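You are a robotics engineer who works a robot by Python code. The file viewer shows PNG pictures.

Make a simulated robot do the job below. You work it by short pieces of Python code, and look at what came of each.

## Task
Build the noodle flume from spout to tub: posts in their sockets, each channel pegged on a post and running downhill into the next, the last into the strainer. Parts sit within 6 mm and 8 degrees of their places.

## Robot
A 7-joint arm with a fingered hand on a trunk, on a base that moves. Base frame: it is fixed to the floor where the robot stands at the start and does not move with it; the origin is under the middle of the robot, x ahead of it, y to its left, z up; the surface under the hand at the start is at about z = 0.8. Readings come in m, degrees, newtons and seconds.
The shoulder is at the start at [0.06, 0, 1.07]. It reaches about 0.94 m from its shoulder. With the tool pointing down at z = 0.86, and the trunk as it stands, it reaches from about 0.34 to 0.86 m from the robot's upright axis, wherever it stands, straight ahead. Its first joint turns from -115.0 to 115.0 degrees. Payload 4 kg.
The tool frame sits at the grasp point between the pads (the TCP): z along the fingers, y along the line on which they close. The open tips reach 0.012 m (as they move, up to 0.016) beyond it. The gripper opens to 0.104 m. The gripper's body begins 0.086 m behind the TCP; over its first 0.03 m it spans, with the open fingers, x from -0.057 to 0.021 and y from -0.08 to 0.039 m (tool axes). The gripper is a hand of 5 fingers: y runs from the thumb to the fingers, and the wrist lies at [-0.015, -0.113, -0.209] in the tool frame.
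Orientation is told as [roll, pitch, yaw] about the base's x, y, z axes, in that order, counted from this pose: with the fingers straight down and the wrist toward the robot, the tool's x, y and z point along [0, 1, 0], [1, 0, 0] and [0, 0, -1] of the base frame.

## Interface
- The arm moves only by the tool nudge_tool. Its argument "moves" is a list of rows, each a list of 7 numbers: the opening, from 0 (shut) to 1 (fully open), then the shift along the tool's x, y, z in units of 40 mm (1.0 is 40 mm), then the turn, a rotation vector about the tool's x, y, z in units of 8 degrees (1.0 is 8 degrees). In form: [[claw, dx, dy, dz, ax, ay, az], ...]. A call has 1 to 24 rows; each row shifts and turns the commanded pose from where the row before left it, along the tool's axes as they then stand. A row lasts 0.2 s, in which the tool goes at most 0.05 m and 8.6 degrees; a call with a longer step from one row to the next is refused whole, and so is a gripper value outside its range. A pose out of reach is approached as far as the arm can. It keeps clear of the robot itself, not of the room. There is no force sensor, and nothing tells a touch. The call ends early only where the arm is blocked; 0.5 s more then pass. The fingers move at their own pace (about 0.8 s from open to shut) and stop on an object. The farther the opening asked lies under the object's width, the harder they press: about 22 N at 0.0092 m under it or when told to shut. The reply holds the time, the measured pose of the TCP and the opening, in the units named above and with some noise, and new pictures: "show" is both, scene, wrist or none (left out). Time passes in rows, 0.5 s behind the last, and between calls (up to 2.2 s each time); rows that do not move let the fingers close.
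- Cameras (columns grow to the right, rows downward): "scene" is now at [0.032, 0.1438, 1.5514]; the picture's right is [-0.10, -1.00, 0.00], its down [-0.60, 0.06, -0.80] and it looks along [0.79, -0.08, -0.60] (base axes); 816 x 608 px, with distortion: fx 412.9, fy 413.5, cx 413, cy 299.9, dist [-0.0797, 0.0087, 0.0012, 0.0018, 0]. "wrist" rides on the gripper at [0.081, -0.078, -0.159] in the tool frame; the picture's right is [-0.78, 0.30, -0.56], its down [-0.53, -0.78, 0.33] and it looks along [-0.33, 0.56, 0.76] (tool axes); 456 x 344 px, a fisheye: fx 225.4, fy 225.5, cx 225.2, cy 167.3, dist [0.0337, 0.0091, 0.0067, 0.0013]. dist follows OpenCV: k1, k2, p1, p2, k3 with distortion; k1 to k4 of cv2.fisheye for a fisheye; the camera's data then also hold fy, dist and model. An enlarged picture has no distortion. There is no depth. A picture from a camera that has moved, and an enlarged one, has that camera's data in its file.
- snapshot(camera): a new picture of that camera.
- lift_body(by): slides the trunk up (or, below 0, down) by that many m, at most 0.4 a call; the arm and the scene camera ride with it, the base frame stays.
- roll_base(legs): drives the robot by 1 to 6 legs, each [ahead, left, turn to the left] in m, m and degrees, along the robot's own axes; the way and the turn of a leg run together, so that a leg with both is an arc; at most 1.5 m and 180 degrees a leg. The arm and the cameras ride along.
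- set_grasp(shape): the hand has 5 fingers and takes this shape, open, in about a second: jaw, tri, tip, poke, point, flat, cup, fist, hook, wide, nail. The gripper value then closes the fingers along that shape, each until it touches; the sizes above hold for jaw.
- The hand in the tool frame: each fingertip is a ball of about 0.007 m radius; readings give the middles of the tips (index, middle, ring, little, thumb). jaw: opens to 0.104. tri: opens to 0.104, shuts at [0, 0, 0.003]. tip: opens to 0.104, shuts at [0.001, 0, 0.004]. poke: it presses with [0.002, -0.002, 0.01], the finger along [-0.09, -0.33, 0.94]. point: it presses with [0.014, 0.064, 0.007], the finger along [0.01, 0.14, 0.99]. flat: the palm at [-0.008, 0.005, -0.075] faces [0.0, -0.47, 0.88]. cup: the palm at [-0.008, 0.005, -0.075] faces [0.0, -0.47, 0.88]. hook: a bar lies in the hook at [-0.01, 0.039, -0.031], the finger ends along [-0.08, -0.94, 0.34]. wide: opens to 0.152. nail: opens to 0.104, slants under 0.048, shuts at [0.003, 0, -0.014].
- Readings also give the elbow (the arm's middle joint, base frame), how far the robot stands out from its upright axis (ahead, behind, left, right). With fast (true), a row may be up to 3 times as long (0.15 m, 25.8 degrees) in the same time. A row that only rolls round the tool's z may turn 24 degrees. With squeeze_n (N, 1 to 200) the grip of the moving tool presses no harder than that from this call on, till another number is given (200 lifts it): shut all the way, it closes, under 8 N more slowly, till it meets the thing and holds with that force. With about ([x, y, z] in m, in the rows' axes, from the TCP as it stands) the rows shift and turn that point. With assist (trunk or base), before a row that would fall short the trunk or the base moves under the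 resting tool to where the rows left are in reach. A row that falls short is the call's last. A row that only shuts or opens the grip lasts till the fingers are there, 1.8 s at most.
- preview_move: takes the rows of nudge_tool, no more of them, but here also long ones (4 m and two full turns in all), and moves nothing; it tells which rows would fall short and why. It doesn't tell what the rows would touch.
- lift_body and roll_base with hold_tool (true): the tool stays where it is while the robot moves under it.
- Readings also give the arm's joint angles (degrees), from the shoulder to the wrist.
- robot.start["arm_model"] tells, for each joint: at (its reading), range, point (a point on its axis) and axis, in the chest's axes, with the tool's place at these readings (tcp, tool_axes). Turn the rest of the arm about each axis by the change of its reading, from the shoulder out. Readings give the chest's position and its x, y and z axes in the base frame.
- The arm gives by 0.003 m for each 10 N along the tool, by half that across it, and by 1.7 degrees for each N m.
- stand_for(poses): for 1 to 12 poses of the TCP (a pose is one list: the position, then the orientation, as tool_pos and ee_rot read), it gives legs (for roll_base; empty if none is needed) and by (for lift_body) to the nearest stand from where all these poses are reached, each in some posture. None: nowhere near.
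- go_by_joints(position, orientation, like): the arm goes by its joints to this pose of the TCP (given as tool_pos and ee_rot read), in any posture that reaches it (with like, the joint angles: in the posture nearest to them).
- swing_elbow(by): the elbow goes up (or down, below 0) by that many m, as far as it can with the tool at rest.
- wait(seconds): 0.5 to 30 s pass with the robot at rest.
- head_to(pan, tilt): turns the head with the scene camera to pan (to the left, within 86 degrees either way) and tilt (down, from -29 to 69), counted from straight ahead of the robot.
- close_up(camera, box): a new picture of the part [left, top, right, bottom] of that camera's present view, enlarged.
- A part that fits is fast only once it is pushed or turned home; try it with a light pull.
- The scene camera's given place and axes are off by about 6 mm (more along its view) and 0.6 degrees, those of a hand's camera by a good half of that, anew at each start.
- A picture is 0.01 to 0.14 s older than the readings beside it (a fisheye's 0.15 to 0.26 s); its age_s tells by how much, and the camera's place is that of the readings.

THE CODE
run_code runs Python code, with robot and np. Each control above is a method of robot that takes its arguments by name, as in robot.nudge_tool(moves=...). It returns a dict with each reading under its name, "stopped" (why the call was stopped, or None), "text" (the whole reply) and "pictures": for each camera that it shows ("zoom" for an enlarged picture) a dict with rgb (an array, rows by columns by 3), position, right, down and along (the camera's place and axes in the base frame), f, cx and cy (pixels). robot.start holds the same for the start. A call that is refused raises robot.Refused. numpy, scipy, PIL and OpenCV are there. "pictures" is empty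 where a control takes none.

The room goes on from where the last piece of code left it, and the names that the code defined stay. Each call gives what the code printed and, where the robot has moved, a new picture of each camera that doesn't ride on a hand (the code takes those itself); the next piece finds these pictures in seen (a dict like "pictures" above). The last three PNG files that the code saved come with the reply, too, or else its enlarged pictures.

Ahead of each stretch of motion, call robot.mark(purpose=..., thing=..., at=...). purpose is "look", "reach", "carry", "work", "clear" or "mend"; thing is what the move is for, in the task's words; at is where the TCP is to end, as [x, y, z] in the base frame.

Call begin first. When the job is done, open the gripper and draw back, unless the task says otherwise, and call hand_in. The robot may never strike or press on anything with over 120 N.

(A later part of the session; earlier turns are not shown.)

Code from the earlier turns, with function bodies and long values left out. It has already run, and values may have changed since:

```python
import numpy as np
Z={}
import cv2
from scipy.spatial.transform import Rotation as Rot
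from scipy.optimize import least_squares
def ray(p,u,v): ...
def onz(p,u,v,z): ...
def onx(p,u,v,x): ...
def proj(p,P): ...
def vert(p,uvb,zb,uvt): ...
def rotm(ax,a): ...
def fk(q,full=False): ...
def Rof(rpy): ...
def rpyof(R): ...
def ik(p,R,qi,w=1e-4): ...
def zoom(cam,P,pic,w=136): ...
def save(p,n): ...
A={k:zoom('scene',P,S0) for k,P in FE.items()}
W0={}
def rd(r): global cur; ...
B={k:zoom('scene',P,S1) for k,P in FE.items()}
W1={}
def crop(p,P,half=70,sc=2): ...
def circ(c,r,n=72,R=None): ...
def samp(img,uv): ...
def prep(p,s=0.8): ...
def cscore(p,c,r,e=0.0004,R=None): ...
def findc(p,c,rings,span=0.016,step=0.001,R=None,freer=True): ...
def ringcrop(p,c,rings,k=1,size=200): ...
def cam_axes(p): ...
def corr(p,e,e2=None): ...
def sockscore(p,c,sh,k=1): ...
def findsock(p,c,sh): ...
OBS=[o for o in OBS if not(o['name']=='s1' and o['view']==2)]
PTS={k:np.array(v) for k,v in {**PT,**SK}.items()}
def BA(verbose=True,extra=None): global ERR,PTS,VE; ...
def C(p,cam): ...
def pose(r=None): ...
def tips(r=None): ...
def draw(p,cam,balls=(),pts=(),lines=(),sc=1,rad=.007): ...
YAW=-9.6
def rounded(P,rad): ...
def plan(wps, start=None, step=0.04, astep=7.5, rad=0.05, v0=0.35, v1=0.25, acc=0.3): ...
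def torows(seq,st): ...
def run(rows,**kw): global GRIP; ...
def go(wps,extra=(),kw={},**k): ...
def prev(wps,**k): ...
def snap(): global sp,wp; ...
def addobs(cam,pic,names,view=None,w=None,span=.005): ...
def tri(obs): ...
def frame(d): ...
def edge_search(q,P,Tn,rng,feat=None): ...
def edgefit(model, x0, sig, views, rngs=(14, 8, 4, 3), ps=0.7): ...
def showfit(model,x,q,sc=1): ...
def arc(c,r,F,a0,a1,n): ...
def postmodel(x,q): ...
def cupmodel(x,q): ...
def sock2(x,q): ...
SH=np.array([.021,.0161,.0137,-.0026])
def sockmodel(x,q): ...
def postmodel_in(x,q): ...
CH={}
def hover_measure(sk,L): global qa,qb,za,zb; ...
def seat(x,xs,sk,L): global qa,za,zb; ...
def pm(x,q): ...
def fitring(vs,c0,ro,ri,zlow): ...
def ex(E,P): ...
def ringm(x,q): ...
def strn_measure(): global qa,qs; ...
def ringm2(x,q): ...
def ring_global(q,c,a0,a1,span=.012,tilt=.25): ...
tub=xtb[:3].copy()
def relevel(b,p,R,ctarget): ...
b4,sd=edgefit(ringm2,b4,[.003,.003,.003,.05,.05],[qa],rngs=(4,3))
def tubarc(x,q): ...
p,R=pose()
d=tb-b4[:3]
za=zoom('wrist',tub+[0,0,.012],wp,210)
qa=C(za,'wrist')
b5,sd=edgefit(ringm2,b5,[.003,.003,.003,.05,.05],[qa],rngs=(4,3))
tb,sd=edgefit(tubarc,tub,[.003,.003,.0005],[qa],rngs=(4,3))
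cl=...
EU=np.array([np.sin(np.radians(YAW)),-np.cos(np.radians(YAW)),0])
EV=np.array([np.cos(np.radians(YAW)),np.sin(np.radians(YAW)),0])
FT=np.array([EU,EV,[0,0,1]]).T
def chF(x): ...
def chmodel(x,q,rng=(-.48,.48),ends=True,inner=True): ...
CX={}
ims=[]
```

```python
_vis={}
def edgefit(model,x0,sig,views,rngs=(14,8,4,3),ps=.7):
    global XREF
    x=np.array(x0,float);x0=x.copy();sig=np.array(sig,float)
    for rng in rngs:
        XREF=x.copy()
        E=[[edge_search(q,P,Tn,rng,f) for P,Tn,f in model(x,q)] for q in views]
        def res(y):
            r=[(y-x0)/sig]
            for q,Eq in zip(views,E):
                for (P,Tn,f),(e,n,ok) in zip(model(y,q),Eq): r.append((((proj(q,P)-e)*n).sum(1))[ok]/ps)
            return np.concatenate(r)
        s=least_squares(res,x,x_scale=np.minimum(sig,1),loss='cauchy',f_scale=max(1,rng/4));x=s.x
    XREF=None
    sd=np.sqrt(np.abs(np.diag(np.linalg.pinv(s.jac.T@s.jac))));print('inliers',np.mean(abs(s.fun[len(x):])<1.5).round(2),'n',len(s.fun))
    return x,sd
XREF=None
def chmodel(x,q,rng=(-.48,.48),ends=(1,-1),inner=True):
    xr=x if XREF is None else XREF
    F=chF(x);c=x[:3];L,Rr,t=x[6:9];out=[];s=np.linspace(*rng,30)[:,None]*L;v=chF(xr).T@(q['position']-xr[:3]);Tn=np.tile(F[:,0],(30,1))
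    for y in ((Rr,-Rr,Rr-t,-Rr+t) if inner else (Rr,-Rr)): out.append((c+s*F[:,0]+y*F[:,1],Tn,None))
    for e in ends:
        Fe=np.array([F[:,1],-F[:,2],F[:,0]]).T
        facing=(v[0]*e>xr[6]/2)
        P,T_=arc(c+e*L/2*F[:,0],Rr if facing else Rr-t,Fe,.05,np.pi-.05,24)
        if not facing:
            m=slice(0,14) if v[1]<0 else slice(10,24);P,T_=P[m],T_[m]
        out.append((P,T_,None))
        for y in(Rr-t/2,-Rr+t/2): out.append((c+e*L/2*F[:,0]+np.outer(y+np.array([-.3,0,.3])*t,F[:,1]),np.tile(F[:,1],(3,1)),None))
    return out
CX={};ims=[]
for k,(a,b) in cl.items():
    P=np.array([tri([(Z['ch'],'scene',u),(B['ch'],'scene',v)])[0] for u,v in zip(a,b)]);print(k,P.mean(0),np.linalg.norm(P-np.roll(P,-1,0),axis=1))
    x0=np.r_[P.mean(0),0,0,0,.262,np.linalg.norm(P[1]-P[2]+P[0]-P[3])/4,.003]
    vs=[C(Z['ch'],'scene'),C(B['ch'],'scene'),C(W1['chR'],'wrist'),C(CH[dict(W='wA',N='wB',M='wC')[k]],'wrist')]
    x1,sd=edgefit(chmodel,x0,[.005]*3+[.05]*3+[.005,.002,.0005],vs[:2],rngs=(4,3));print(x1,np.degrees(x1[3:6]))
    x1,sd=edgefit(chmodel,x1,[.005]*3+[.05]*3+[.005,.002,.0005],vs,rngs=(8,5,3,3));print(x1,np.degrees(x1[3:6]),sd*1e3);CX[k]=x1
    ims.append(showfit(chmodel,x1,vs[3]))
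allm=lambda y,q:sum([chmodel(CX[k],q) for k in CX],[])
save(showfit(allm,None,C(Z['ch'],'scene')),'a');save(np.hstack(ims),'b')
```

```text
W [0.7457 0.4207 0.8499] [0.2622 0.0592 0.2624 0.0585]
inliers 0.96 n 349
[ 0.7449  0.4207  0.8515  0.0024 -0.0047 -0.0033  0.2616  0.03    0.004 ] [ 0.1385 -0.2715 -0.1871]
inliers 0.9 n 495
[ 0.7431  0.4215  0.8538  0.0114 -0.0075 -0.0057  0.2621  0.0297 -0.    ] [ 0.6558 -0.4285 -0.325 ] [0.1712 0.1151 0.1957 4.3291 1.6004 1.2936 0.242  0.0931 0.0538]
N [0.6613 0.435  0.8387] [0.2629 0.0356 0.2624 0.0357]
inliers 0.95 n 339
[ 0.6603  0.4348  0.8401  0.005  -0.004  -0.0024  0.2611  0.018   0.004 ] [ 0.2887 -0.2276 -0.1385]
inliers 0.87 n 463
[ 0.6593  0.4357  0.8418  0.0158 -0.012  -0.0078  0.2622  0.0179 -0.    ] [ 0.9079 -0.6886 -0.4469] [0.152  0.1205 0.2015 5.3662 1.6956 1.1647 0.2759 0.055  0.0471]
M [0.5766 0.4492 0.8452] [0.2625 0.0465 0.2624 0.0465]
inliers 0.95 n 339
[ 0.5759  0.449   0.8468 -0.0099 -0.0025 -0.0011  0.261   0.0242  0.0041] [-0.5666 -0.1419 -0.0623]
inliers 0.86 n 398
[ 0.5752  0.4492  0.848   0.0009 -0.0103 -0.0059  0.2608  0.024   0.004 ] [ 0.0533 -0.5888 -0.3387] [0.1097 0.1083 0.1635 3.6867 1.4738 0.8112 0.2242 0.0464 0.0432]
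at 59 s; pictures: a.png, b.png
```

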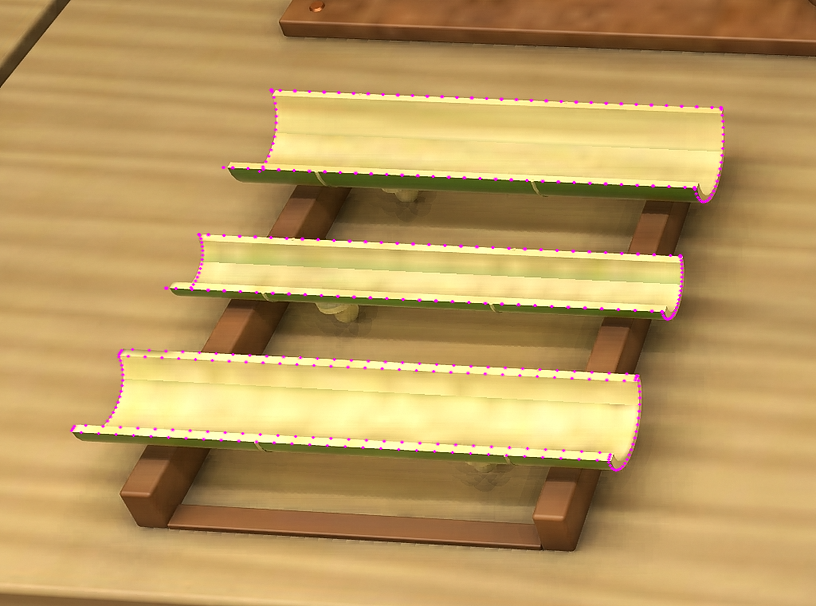

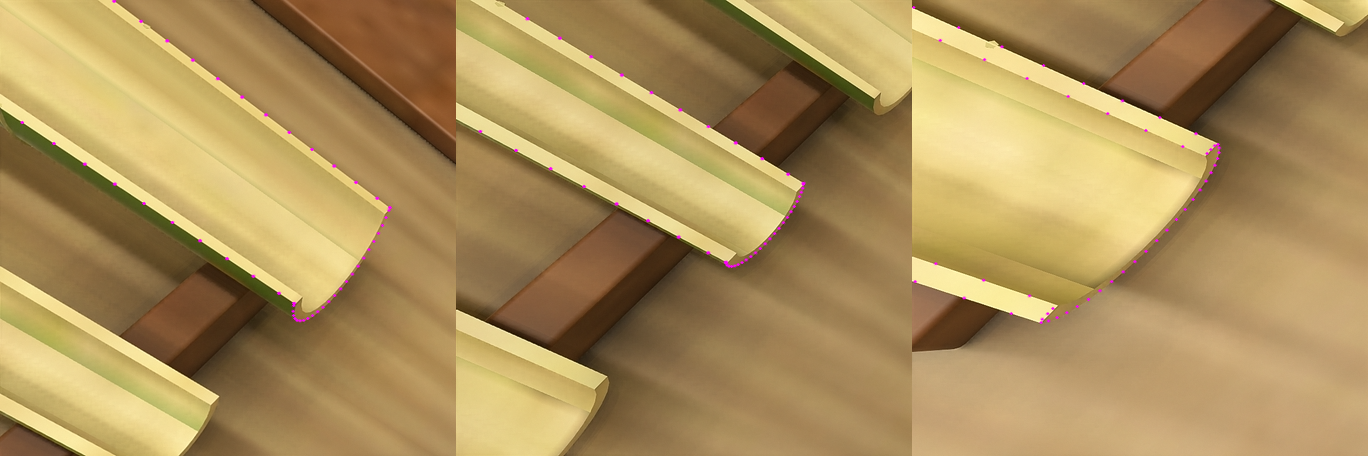

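```python
CX['W']=np.r_[.7440,.4210,.8525,0,0,-.003,.2605,.030,.004];CX['N']=np.r_[.6597,.4352,.8405,0,0,-.003,.2605,.018,.004];CX['M']=np.r_[.5755,.4491,.8465,0,0,-.002,.2605,.024,.004]
def onplane(q,uv,c,n):
    o,d=ray(q,*uv);return o+d*((c-o)@n)/(d@n)
for k,pic,uv in[('N','p1',(256,316)),('W','p3',(231,300)),('M','p2',(277,282))]:
    x=CX[k];F=chF(x);P=onplane(C(Z[pic],'scene'),uv,x[:3],F[:,1]);print(k,F.T@(P-x[:3]),P)
def pegline(k,s,d0,d1,r,tilt=0):
    x=CX[k];F=chF(x);Fp=F@Rot.from_rotvec([0,tilt,0]).as_matrix();return [circ(x[:3]+F@[s,0,-x[7]]-Fp[:,2]*d,r,36,Fp) for d in(d0,d1)]
zz=Z['p1'];save(cv2.resize(zz['rgb'][240:400,120:360],None,fx=4,fy=4,interpolation=cv2.INTER_CUBIC),'a')
zb=zoom('scene',CX['N'][:3]-EU*.05-[0,0,.03],sp,60);save(zb,'b');Z['p1b']=zb
# rest
for a,b in[((115,156),(107,173)),((142,156),(135,172)),((119,208),(137,232)),((147,208),(166,232))]:
    P,e=tri([(A['tub'],'scene',a),(B['tub'],'scene',b)]);print(P,e,FT.T@(P-PTS['s3']))
print(FT.T@(tub-PTS['s3']))
print('nozzle',tri([(Z['base'],'scene',(171,128)),(zoom('scene',[.938,.52,1.08],sp,136),'scene',(0,0))]))
save(B['spout'],'c')
```

```text
N [-0.0526  0.     -0.0367] [0.6686 0.487  0.8038]
W [-0.0522  0.     -0.0488] [0.7529 0.4724 0.8037]
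M [ 0.0525 -0.     -0.042 ] [0.5666 0.3974 0.8045]
[ 0.8647 -0.0912  0.9115] [0. 0.] [0.1031 0.0212 0.0717]
[ 0.8619 -0.1024  0.9123] [0.3 0.3] [0.1147 0.0202 0.0724]
[ 0.8281 -0.0849  0.9115] [0. 0.] [ 0.103  -0.016   0.0716]
[ 0.825  -0.0962  0.9123] [0.5 0.5] [ 0.1146 -0.0172  0.0724]
[0.2248 0.0001 0.0265]
nozzle (array([1.1117, 0.6244, 1.0596]), array([89.3, 89.3]))
at 59 s; pictures: a.png, b.png, c.png
```

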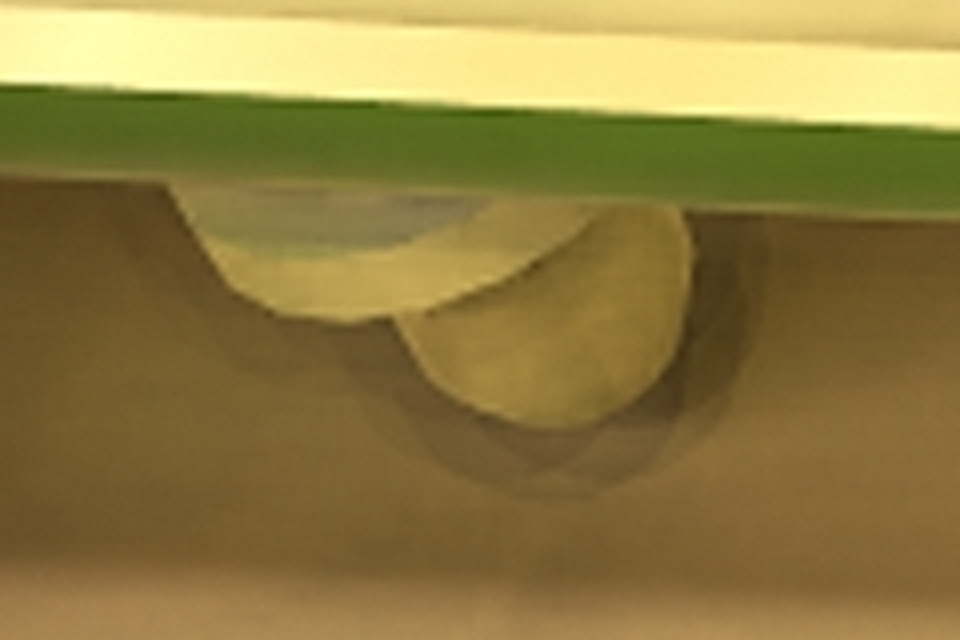

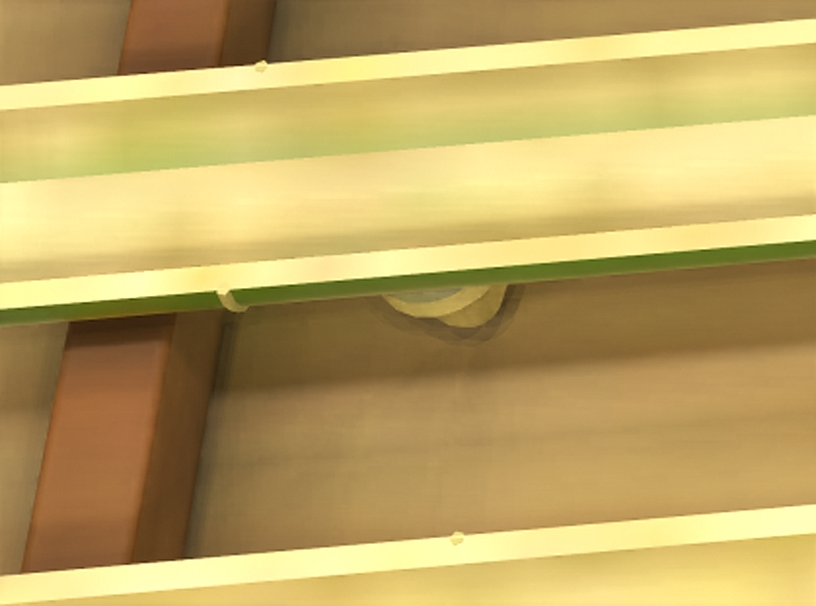

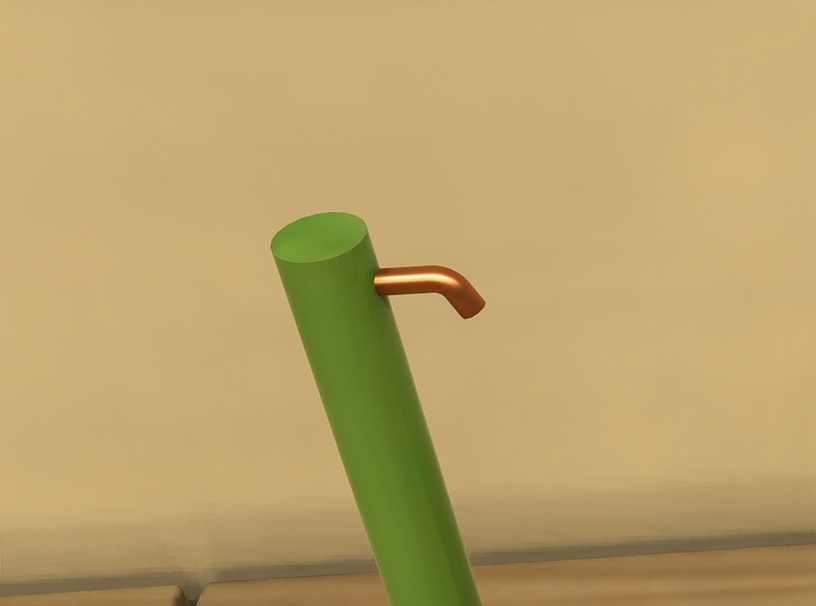

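```python
CHOFF=np.array([.002,-.003,-.003])  # channel rim centre in tool frame
def grasp_pose(x,flip=False):
    F=chF(x);yaw=np.degrees(np.arctan2(F[1,1],F[0,1]))+(180 if flip else 0);R=Rof([0,0,yaw]);return x[:3]-R@CHOFF,R
p,R=pose();tg,Rg=grasp_pose(CX['W'])
robot.mark(purpose='reach',thing='wide channel',at=tg.tolist())
W=[(p+[-.005,0,.095],R,.4),(tg+[0,0,.11],Rg,.72),(tg+[0,0,.03],Rg,.72)]
prev(W,rad=[.05,.06])
go(W,rad=[.05,.06],v1=.25,acc=.25);snap()
def chzooms(x,w=170):
    F=chF(x);return [C(zoom('wrist',x[:3]+F[:,0]*s,wp,w),'wrist') for s in(-.08,.06)]
qs_=chzooms(CX['W'])
save(np.hstack([showfit(chmodel,CX['W'],q) for q in qs_]+[cv2.resize(wp['rgb'],(604,456))]),'a')
```

```text
21 every row is in reach
fingertips at the last pose, as now bent (base frame): [[0.772, 0.421, 0.876], [0.769, 0.404, 0.876], [0.768, 0.388, 0.88], [0.766, 0.372, 0.892], [0.72, 0.423, 0.877]]
t 64.8 pos [0.7482, 0.4162, 0.8796] rot [0.1, 0.3, -10.0] w 0.0728 q [-67.0, 48.4, -48.0, 99.6, 41.4, 16.0, 3.8] stop None
rows 21 err mm [ 1.583  -2.3198  0.1   ] deg [ 0.15    0.2784 -0.2284]
at 65 s; pictures: scene, a.png
```

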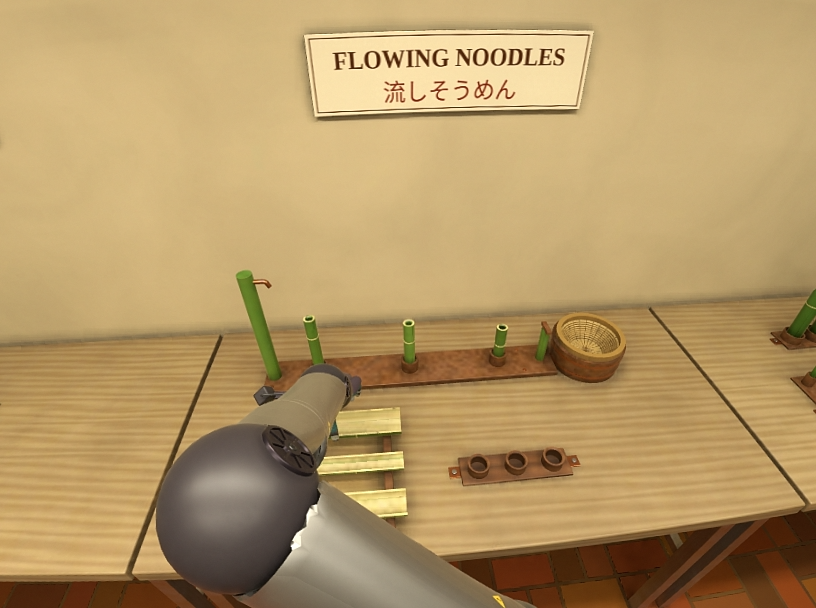

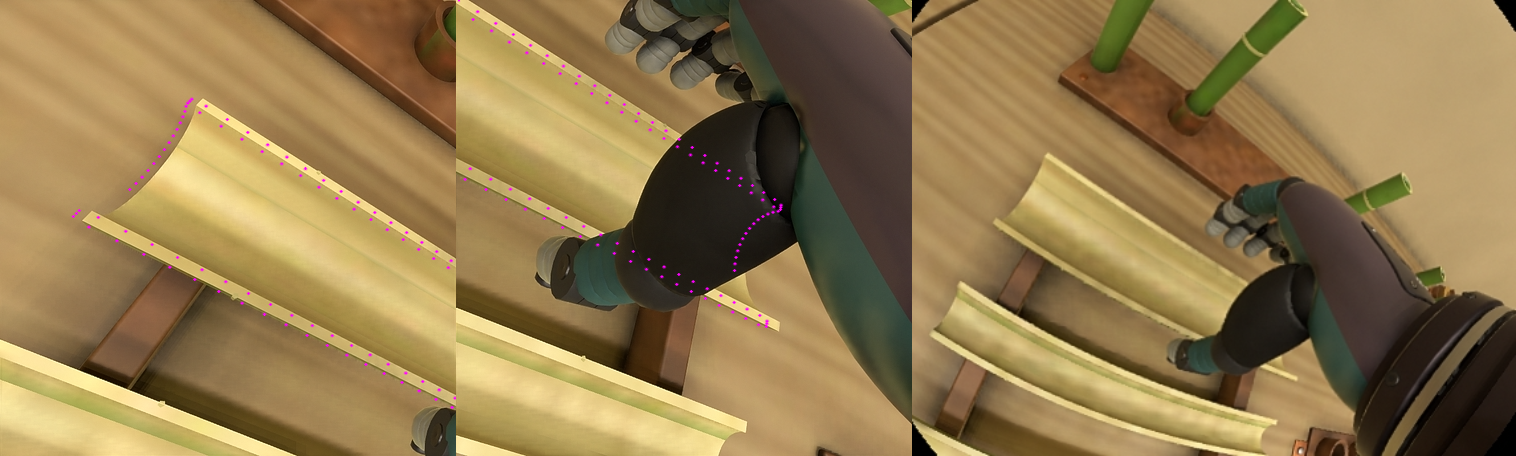

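```python
_es=edge_search
def edge_search(q,P,Tn,rng,feat=None):
    if isinstance(feat,str):
        e,n,ok=_es(q,P,Tn,rng,None);im=q['rgb'].astype(float)
        def cream(c): return (c[:,0]-c[:,2]>35)&(c[:,1]>.86*c[:,0])&(c[:,1]<1.08*c[:,0])&(c[:,0]>120)
        a,b=samp(im,e+n*2),samp(im,e-n*2);uv=proj(q,P);c0=samp(im,uv)
        def hand(c): return (c[:,0]-c[:,2]<22)&(c[:,1]-c[:,2]<22)
        ok&=(cream(a)|cream(b))&~hand(a)&~hand(b)
        dep=(P-q['position'])@q['along'];ok&=dep>.02
        return e,n,ok
    return _es(q,P,Tn,rng,feat)
def chm(x,q,inner=True): return [(P,T_,'c') for P,T_,f in chmodel(x,q,inner=inner)]
def chfit(x0,views,sig=(.004,.004,.004,.05,.03,.05),rngs=(12,8,5)):
    s=list(sig)+[1e-5]*3
    x,sd=edgefit(lambda x,q:chm(x,q,False),x0,s,views,rngs=rngs)
    x,sd=edgefit(chm,x,s,views,rngs=(2.5,2));print('ch',x[:3],np.degrees(x[3:6]),'sd',sd[:3]*1e3,np.degrees(sd[3:6]));return x
xW=chfit(CX['W'],qs_);print((xW-CX['W'])[:3]*1e3)
save(np.hstack([showfit(chmodel,xW,q) for q in qs_]),'a')
save(addobs('wrist',wp,['pL1','pM2']),'c');OBS=OBS[:-2]
save(addobs('scene',sp,['pL1','pM2','pS3']),'b');OBS=OBS[:-3]
print(sp['position'],sp['right'],sp['along'],cur['robot x, y, heading'],cur['chest position'],cur['chest axes'])
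```

```text
inliers 1.0 n 84
inliers 1.0 n 141
ch [0.7436 0.4175 0.8566] [ 0.0038 -0.1272 -0.0754] sd [0.1034 0.1681 0.209 ] [0.2696 0.1784 0.0594]
[-0.4198 -3.5148  4.1028]
pL1 [ 4.913  -3.0434  0.    ] 1.034
pM2 [ 3.5772 -4.5095  0.    ] 1.039
pL1 [0.0317 0.1995 0.    ] 1.0
pM2 [0.134  0.2284 0.    ] 1.0
pS3 [ 0.3194 -0.2159  0.    ] 1.001
[0.2155 0.3883 1.5506] [-0.2474 -0.9689  0.0019] [ 0.772  -0.1984 -0.6038] [0.1624, 0.2467, -8.9] [0.163, 0.2509, 1.0693] [[0.9883, -0.1528, -0.0012], [0.1528, 0.9883, -0.0018], [0.0015, 0.0016, 1.0]]
at 65 s; pictures: a.png, c.png, b.png
```

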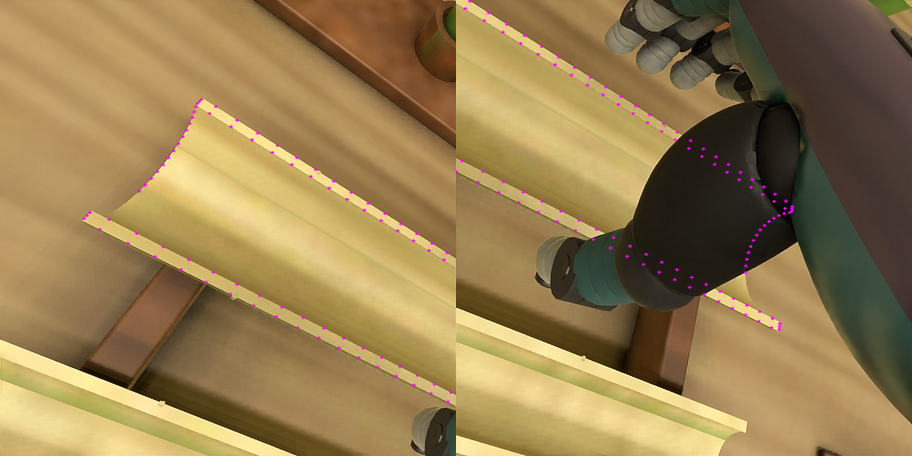

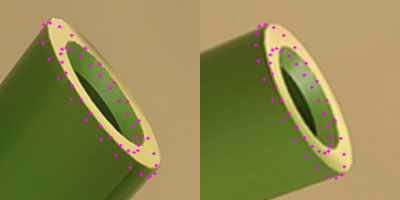

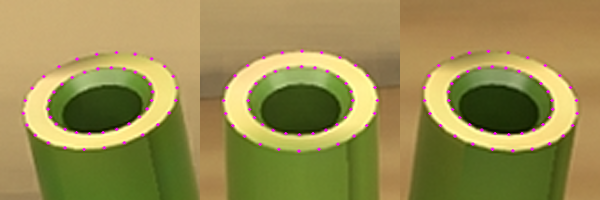

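```python
old=wp;snap();print(old['position'],wp['position'],old['along'],wp['along'],wp['age_s'],np.abs(old['rgb'].astype(float)-wp['rgb']).mean())
qs_=chzooms(CX['W']);xW=chfit(CX['W'],qs_)
xN=chfit(CX['N'],chzooms(CX['N']))
p,R=pose();print('cam in tool',R.T@(wp['position']-p))
pc,Rc=np.array(cur['chest position']),np.array(cur['chest axes']).T
a,b=fk(np.array(cur['joint angles']));print(pc+Rc@a,p)
zq=C(zoom('wrist',PTS['s1'],wp,76),'wrist')
def sockm3(x,q):
    c=x[:3];F=np.eye(3);v=q['position']-c;a=np.arctan2(v[1],v[0])
    return [(*arc(c,SH[0],F,a-1.9,a+1.9,40),None),(*arc(c-[0,0,.03],SH[0],F,a-1.3,a+1.3,30),None),(*arc(c,SH[1],F,a-1.5,a+1.5,30),None)]
xk,sd=edgefit(sockm3,PTS['s1']+[0,-.003,.004],[.005]*3,[zq],rngs=(8,5,3));print(xk-PTS['s1'],sd*1e3)
save(np.hstack([showfit(sockm3,xk,zq),showfit(sockm3,PTS['s1'],zq)]),'a')
```

```text
[0.6856 0.5099 1.0382] [0.6856 0.5099 1.0382] [ 0.4859 -0.427  -0.7626] [ 0.4859 -0.427  -0.7626] 0.252 3.735894362845097
inliers 1.0 n 83
inliers 1.0 n 141
ch [0.7436 0.4175 0.8566] [-0.0007 -0.1248 -0.0742] sd [0.1034 0.168  0.2092] [0.2695 0.1783 0.0594]
inliers 0.93 n 122
inliers 0.98 n 197
ch [0.6596 0.4317 0.8451] [-0.3679  0.0313 -0.1181] sd [0.0366 0.2089 0.2574] [0.595  0.1798 0.0248]
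cam in tool [ 0.0817 -0.0787 -0.158 ]
[0.7491 0.4175 0.88  ] [0.7482 0.4162 0.8796]
inliers 0.98 n 96
[ 0.002  -0.0026  0.002 ] [0.4137 0.1172 0.3813]
at 65 s; pictures: a.png
```

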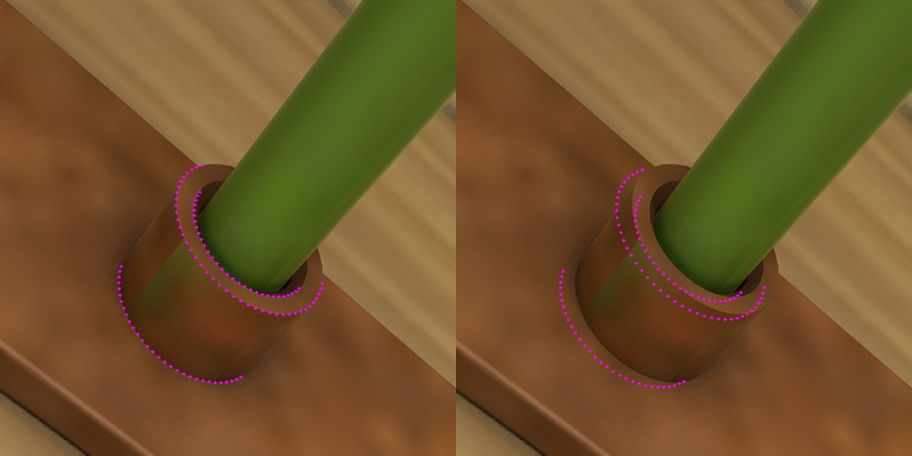

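```python
rd(robot.wait(seconds=.5));snap();print(wp['position'])
qs_=chzooms(CX['W']);xW=chfit(xW,qs_)
xN=chfit(xN,chzooms(CX['N']))
zq=C(zoom('wrist',PTS['s1'],wp,76),'wrist')
xk,sd=edgefit(sockm3,PTS['s1']+[0,-.003,.004],[.005]*3,[zq],rngs=(8,5,3));print(xk-PTS['s1'],sd*1e3)
save(np.hstack([showfit(chmodel,xW,q) for q in qs_]+[showfit(sockm3,xk,zq)]),'a')
```

```text
t 65.3 pos [0.7482, 0.4163, 0.8796] rot [0.0, 0.3, -10.0] w 0.0728 q [-67.0, 48.4, -48.0, 99.6, 41.4, 16.0, 3.8] stop None
[0.6855 0.51   1.0382]
inliers 0.99 n 84
inliers 0.99 n 141
ch [0.7429 0.4188 0.8555] [ 0.0318 -0.1476 -0.0747] sd [0.1006 0.1687 0.2048] [0.2672 0.1774 0.0586]
inliers 0.94 n 120
inliers 0.98 n 196
ch [0.659  0.4329 0.844 ] [-0.28   -0.0025 -0.1128] sd [0.0367 0.2125 0.2524] [0.5446 0.1792 0.0248]
inliers 1.0 n 96
[ 0.0016 -0.0013  0.0007] [0.3915 0.1079 0.3606]
at 65 s; pictures: scene, a.png
```

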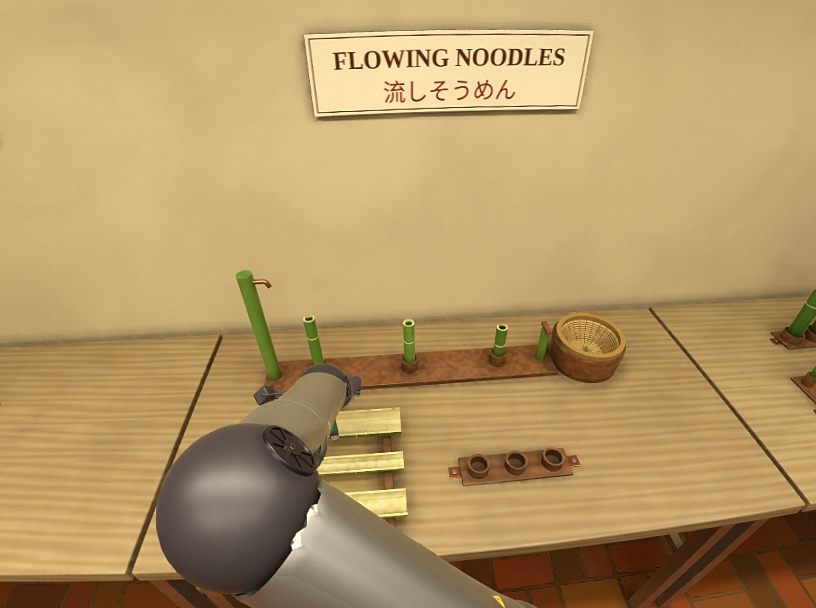

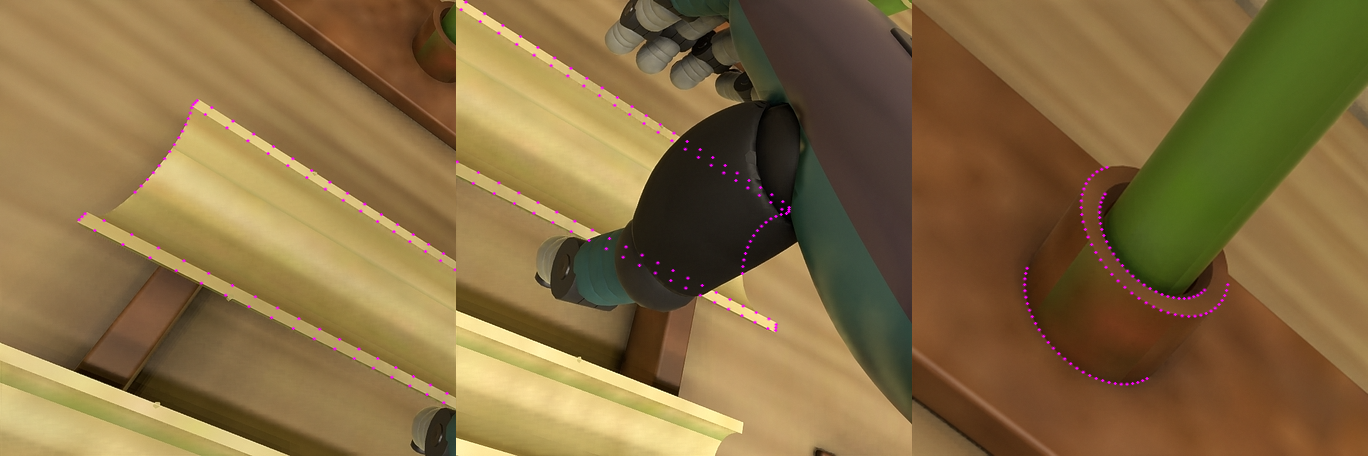

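```python
Z0=lambda g:[g,0,0,0,0,0,0]
tg,Rg=grasp_pose(xW);GW=.47
robot.mark(purpose='reach',thing='wide channel',at=tg.tolist())
go([(tg,Rg,.72)],step=.015,v0=.6,v1=.4,extra=[Z0(GW)]);snap();print(cur['fingertips'])
qs_=chzooms(xW);xg=chfit(xW,qs_,sig=(.004,.004,.004,.1,.03,.1))
def inhand(x):
    p,R=pose();c=R.T@(x[:3]-p);Fh=R.T@chF(x);ref=np.array([[-1,0,0],[0,1,0],[0,0,-1.]]).T
    if Fh[0,0]>0: ref=np.array([[1,0,0],[0,-1,0],[0,0,-1.]]).T
    print('in hand',c*1e3,np.degrees(Rot.from_matrix(ref.T@Fh).as_rotvec()));return c,Fh
ih=inhand(xg)
zc=zoom('wrist',pose()[0],wp,130)
save(np.hstack([showfit(chmodel,xg,q) for q in qs_]+[draw(zc,'wrist',tips())]),'a')
```

```text
t 67.7 pos [0.7436, 0.4188, 0.8523] rot [-0.2, -0.1, -9.6] w 0.052 q [-65.3, 50.1, -44.0, 100.6, 42.6, 11.5, 3.0] stop None
rows 5 err mm [-1.9658  2.5214 -0.2154] deg [-0.2139 -0.0651  0.0744]
[[0.006, 0.0356, 0.004], [-0.0114, 0.0349, 0.0037], [-0.0281, 0.035, 0.0002], [-0.0421, 0.0309, -0.0125], [0.0011, -0.0331, 0.003]]
inliers 1.0 n 83
inliers 0.99 n 133
ch [0.7418 0.4207 0.8567] [ 0.144   0.0305 -2.4414] sd [0.1285 0.1661 0.183 ] [0.2269 0.1481 0.0582]
in hand [ 1.556  -2.0859 -4.4318] [ 0.0398  0.2283 -2.4415]
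at 68 s; pictures: scene, a.png
```

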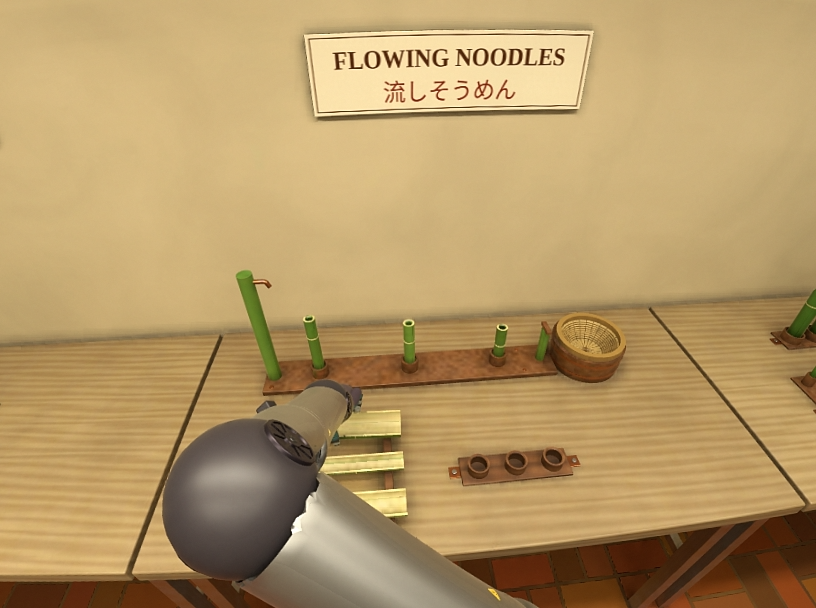

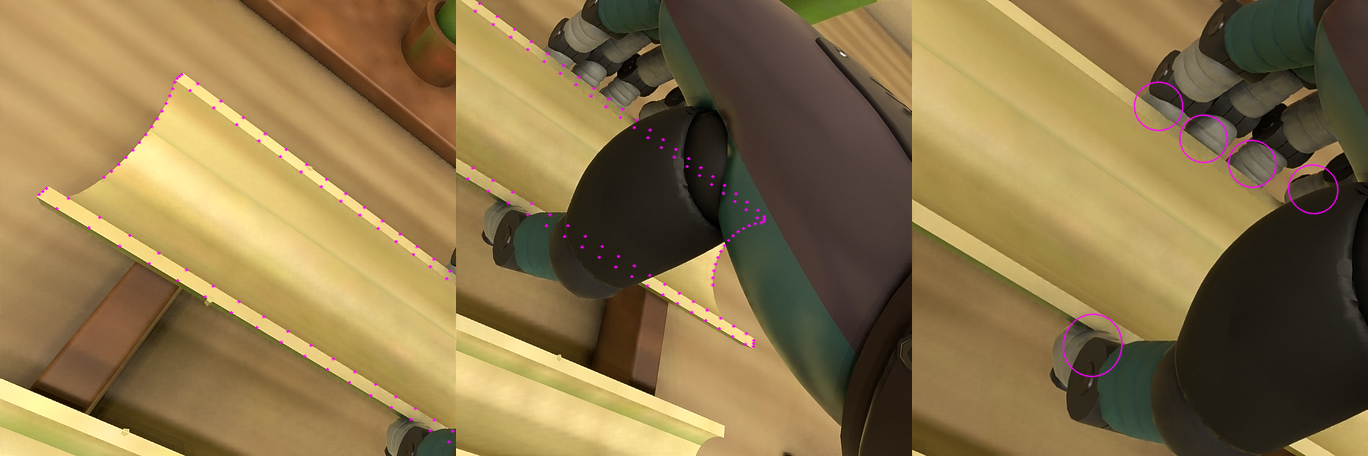

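```python
SL=np.radians(7.0)
FF=FT@Rot.from_rotvec([0,SL,0]).as_matrix()
def pegtip(x): return x[:3]+chF(x)@[-.0525,0,-x[7]-.0187]
def tool_for(ih,Rr,top,lift,F=None):
    F=FF if F is None else F
    c=top+[0,0,-.0142+lift]-F@[-.0525,0,-Rr-.0187];R=F@ih[1].T;return c-R@ih[0],R
def xof(ih,k):
    p,R=pose();return np.r_[p+R@ih[0],Rot.from_matrix(FT.T@R@ih[1]).as_rotvec(),CX[k][6:]]
ph,Rh=tool_for(ih,.030,PTS['pS3'],.031);print(ph,rpyof(Rh))
p,R=pose()
robot.mark(purpose='carry',thing='wide channel',at=(ph-[0,0,.031]).tolist())
W=[(p+[0,0,.085],R,GW),(ph-EU*.12-EV*.11+[0,0,.03],Rh,GW),(ph+[0,0,.028],Rh,GW),(ph,Rh,GW)]
prev(W,rad=[.04,.08,.022],step=.036)
go(W,rad=[.04,.08,.022],step=.036,extra=[Z0(GW)]);snap()
x0=xof(ih,'W');qs_=chzooms(x0);xh=chfit(x0,qs_,sig=(.004,.004,.004,.1,.05,.05));ih=inhand(xh)
zq=C(zoom('wrist',PTS['s3']+[0,0,.01],wp,90),'wrist')
save(np.hstack([showfit(chmodel,xh,q) for q in qs_]+[showfit(sockm3,PTS['s3'],zq)]),'a')
zs=zoom('scene',PTS['pS3']+[0,0,.01],sp,136);save(draw(zs,'scene',[],[PTS['pS3'],pegtip(xh)]),'b')
```

```text
[ 0.8534 -0.0445  0.9757] [ 6.7663 -0.2531 -7.1713]
19 every row is in reach
fingertips at the last pose, as now bent (base frame): [[0.891, -0.042, 0.972], [0.889, -0.059, 0.97], [0.887, -0.076, 0.972], [0.881, -0.091, 0.982], [0.823, -0.039, 0.972]]
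t 72.8 pos [0.8556, -0.0433, 0.9772] rot [6.6, -0.3, -6.9] w 0.0524 q [8.1, 52.7, -28.7, 58.5, 57.3, 49.8, -49.8] stop None
rows 20 err mm [2.2451 1.1982 1.5362] deg [-0.1708 -0.0261  0.2705]
inliers 0.62 n 73
inliers 0.84 n 103
ch [ 0.8563 -0.0384  0.9781] [-2.4672  3.7392 -0.3919] sd [0.2124 0.3632 0.2418] [0.2974 0.2479 0.1322]
in hand [ 4.9896  0.0812 -0.3606] [-2.4954 -2.8084 -3.2493]
at 73 s; pictures: scene, a.png, b.png
```

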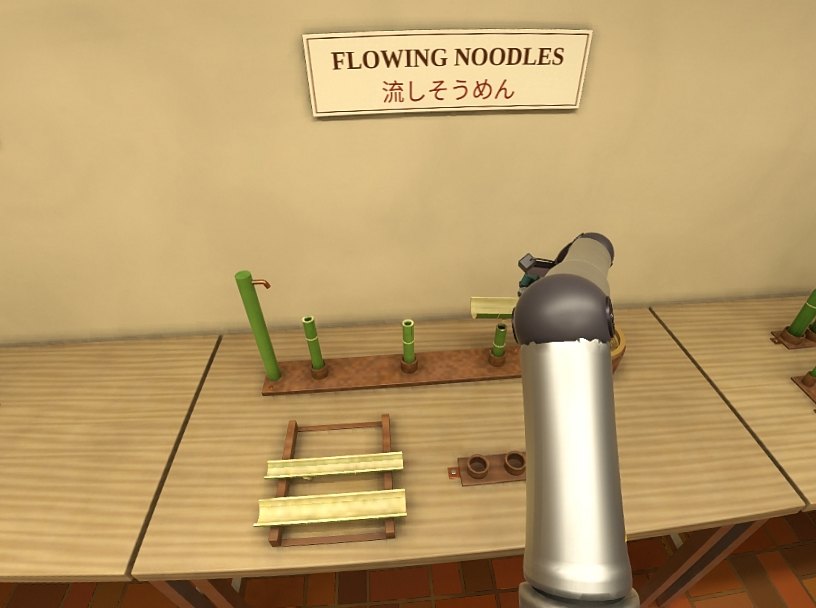

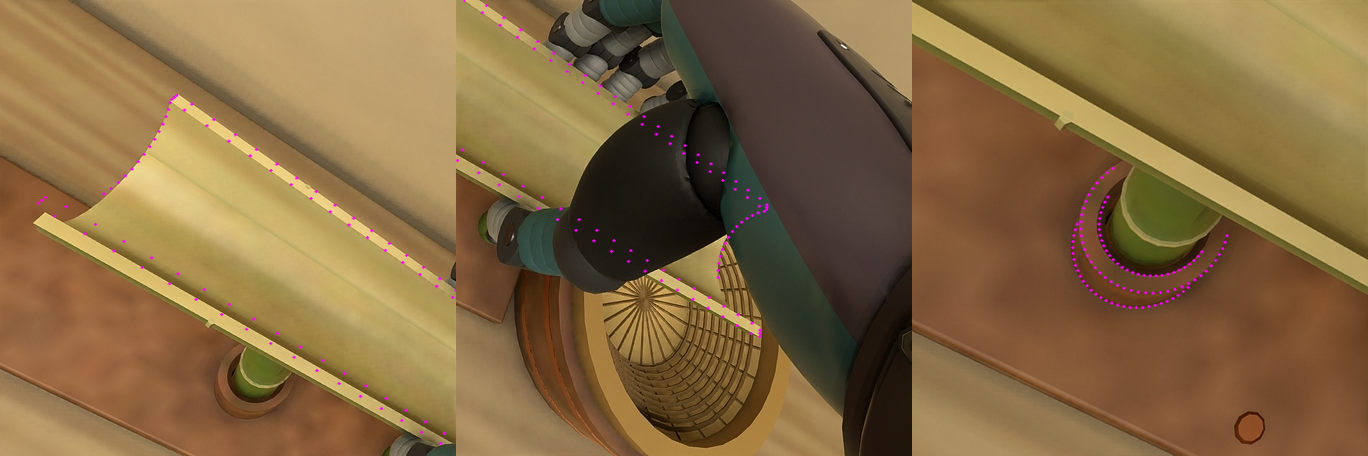

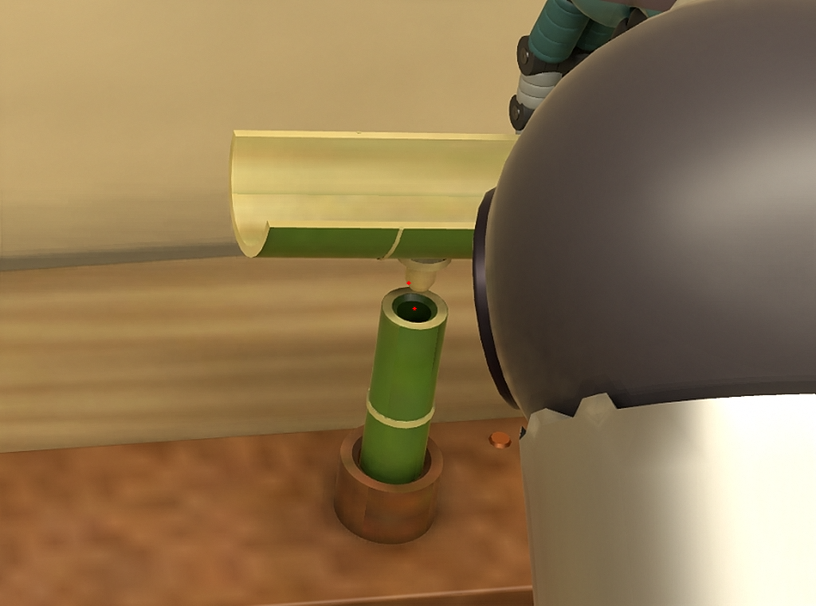

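```python
def corner(x,e,s): return x[:3]+chF(x)@[e*x[6]/2,s*x[7],0]
def from_corners(x0,obs):
    def res(y):
        x=np.r_[y,x0[6:]];return np.concatenate([proj(q,corner(x,e,s))[0]-uv for q,e,s,uv in obs]+[(y-x0[:6])/np.array([.01]*3+[.3]*3)])
    s=least_squares(res,x0[:6],x_scale=[.001]*3+[.01]*3);print('corner res',np.round(s.fun[:-6],1));return np.r_[s.x,x0[6:]]
qsc=C(zs,'scene')
x1=from_corners(x0,[(qs_[0],-1,1,(177,95)),(qs_[0],-1,-1,(34,222)),(qs_[1],1,-1,(302,338)),(qsc,-1,1,(234,130)),(qsc,-1,-1,(266,227))]);print(x1[:3],np.degrees(x1[3:6]))
xh=chfit(x1,qs_,sig=(.004,.004,.004,.1,.05,.05),rngs=(5,4));ih=inhand(xh)
xh2=chfit(xh,qs_+[qsc],sig=(.004,.004,.004,.1,.05,.05),rngs=(4,3));inhand(xh2)
xk,sd=edgefit(sockm3,PTS['s3'],[.005,.005,.001],[zq],rngs=(4,3));print('socket',xk-PTS['s3'])
print('peg - top',(pegtip(xh)-PTS['pS3'])*1e3,(pegtip(xh2)-PTS['pS3'])*1e3)
save(np.hstack([showfit(chmodel,xh,q) for q in qs_]),'a')
im=draw(zs,'scene',[pegtip(xh)],[PTS['pS3']],rad=.006);q2=dict(qsc);q2['rgb']=im
save(showfit(chmodel,xh,q2,sc=3)[330:1050,600:1500],'b');print(cur['fingertips'])
```

```text
corner res [ 1.2  0.5 -0.4  1.  -0.   0.2 -2.8 -0.9  0.8 -0.4]
[ 0.8528 -0.0429  0.9798] [-0.3289  6.3622  1.2941]
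inliers 1.0 n 73
inliers 0.99 n 124
ch [ 0.8529 -0.0431  0.9807] [-0.4929  6.616   1.5788] sd [0.1923 0.2524 0.3156] [0.3671 0.1705 0.0851]
in hand [ 0.2875 -2.7087 -3.5123] [-0.5698  0.0231 -1.1696]
inliers 0.84 n 102
inliers 0.93 n 178
ch [ 0.8533 -0.0425  0.98  ] [-0.0559  6.2397  1.4299] sd [0.0584 0.0815 0.1153] [0.1502 0.0743 0.0351]
in hand [ 0.7877 -2.3679 -2.7073] [-0.1342 -0.3638 -1.293 ]
inliers 0.97 n 103
socket [-0.0002  0.0006  0.0005]
peg - top [-0.4517  0.1452 16.8874] [ 0.4037  0.3406 15.7564]
[[0.006, 0.0338, 0.0047], [-0.0108, 0.0341, 0.004], [-0.0265, 0.0353, 0.0009], [-0.0421, 0.0309, -0.0125], [0.0003, -0.0342, 0.0032]]
at 73 s; pictures: a.png, b.png
```

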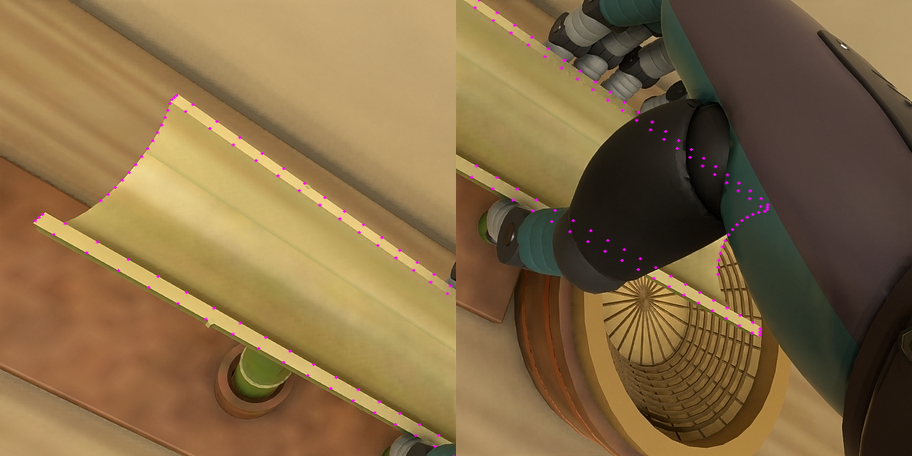

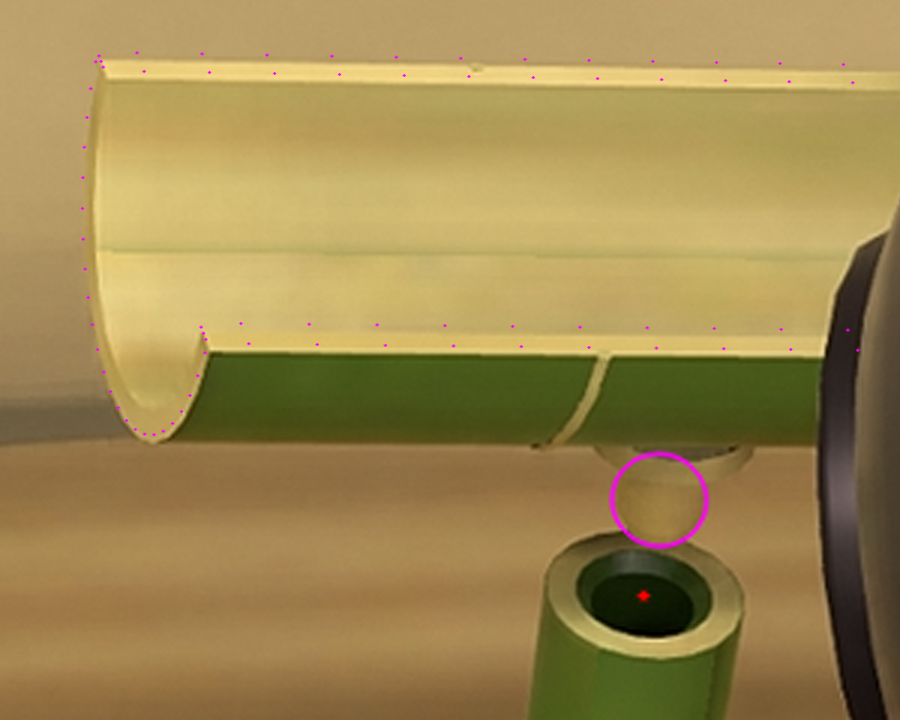

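```python
top=PTS['pS3']+[-.0004,.0003,0]
pf,Rf=tool_for(ih,.030,top,-.0005);pm_,_=tool_for(ih,.030,top,.022);print(pf-pose()[0],rpyof(Rf))
go([(pm_,Rf,GW),(pf,Rf,GW)],step=.008,rad=.003,v0=.7,v1=.5,extra=[Z0(GW)]);snap()
x0=xof(ih,'W');qs_=chzooms(x0);xf=chfit(x0,qs_,sig=(.004,.004,.004,.1,.05,.05),rngs=(7,5,4));inhand(xf);print('peg - top',(pegtip(xf)-PTS['pS3'])*1e3)
save(np.hstack([showfit(chmodel,xf,q) for q in qs_]),'a')
zs=zoom('scene',PTS['pS3']+[0,0,.01],sp,136);save(draw(zs,'scene',[],[PTS['pS3']]),'b')
```

```text
[-0.0019  0.0001 -0.0319] [ 6.9702 -0.7078 -8.5083]
t 74.4 pos [0.8548, -0.044, 0.9454] rot [7.2, -0.9, -8.7] w 0.0518 q [8.7, 53.9, -26.6, 61.7, 59.5, 45.2, -52.2] stop None
rows 7 err mm [ 1.0645 -0.8119  0.1486] deg [ 0.1985 -0.2244 -0.1884]
inliers 1.0 n 73
inliers 1.0 n 119
ch [ 0.8518 -0.0425  0.9514] [-0.7887  6.9975 -0.2221] sd [0.1462 0.2138 0.1877] [0.2676 0.1703 0.0808]
in hand [ 1.7736 -3.0789 -5.8894] [-1.5546 -0.2045 -1.2754]
peg - top [  0.0198   0.7775 -12.0234]
at 74 s; pictures: scene, a.png, b.png
```

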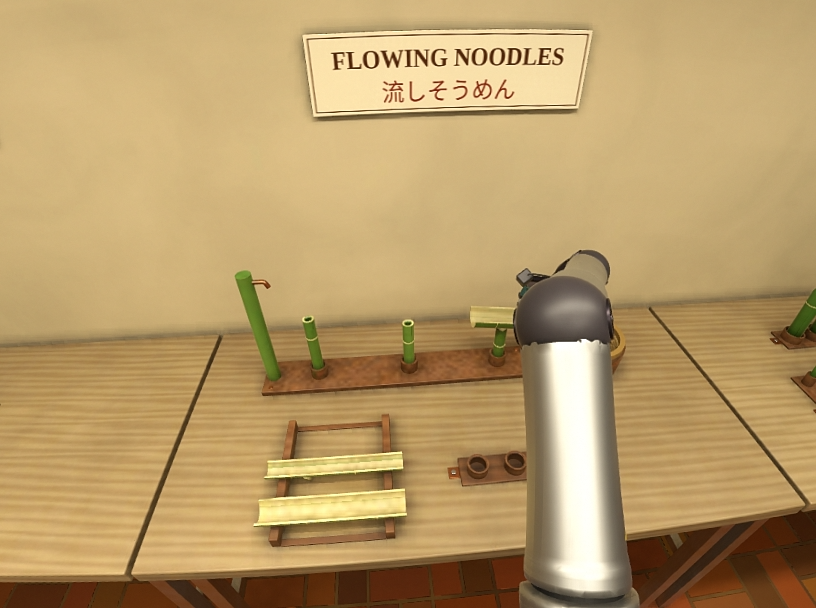

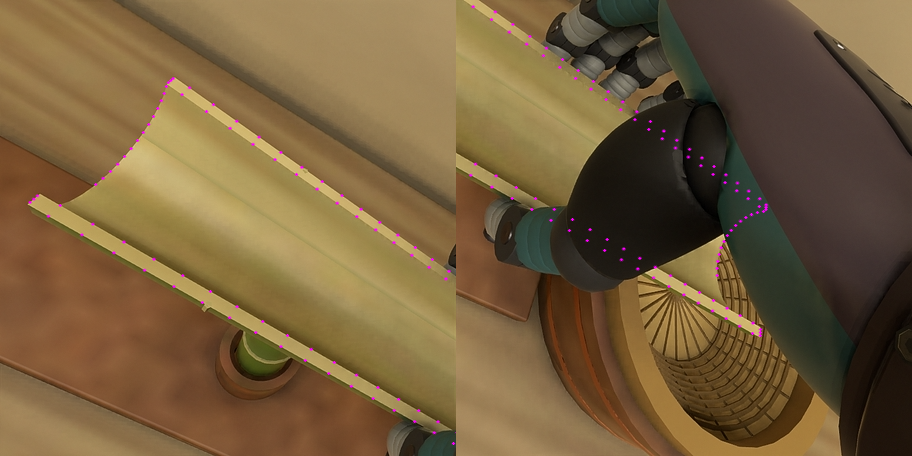

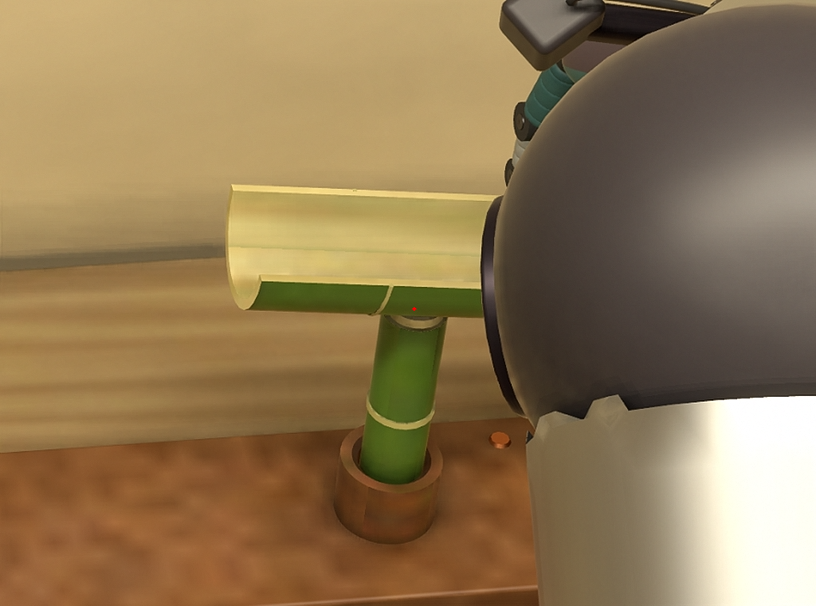

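```python
p,R=pose()
robot.mark(purpose='clear',thing='wide channel',at=(p+[0,0,.06]).tolist())
run([Z0(.74)]);snap()
qs_=chzooms(xf);xf2=chfit(xf,qs_,sig=(.004,.004,.004,.1,.05,.05),rngs=(7,5,4));print('peg - top',(pegtip(xf2)-PTS['pS3'])*1e3)
save(np.hstack([showfit(chmodel,xf2,q) for q in qs_]),'a')
zs=zoom('scene',PTS['pS3']+[0,0,.005],sp,136)
save(draw(zs,'scene',[],[],[],sc=4)[950:1450,1350:1950],'b')
save(draw(zs,'scene',[],[],[circ(PTS['pS3'],.013),circ(PTS['pS3'],.0105)],sc=4)[950:1450,1350:1950],'c')
```

```text
t 75.7 pos [0.8528, -0.0443, 0.9436] rot [7.4, -0.5, -8.8] w 0.0792 q [8.8, 54.0, -26.5, 61.8, 59.5, 45.3, -52.2] stop None
inliers 0.99 n 79
inliers 0.99 n 130
ch [ 0.8509 -0.0437  0.9515] [-0.2225  6.9386 -1.506 ] sd [0.1338 0.1932 0.1598] [0.2253 0.1551 0.0756]
peg - top [  0.7497  -0.7974 -11.9853]
at 76 s; pictures: scene, a.png, b.png, c.png
```

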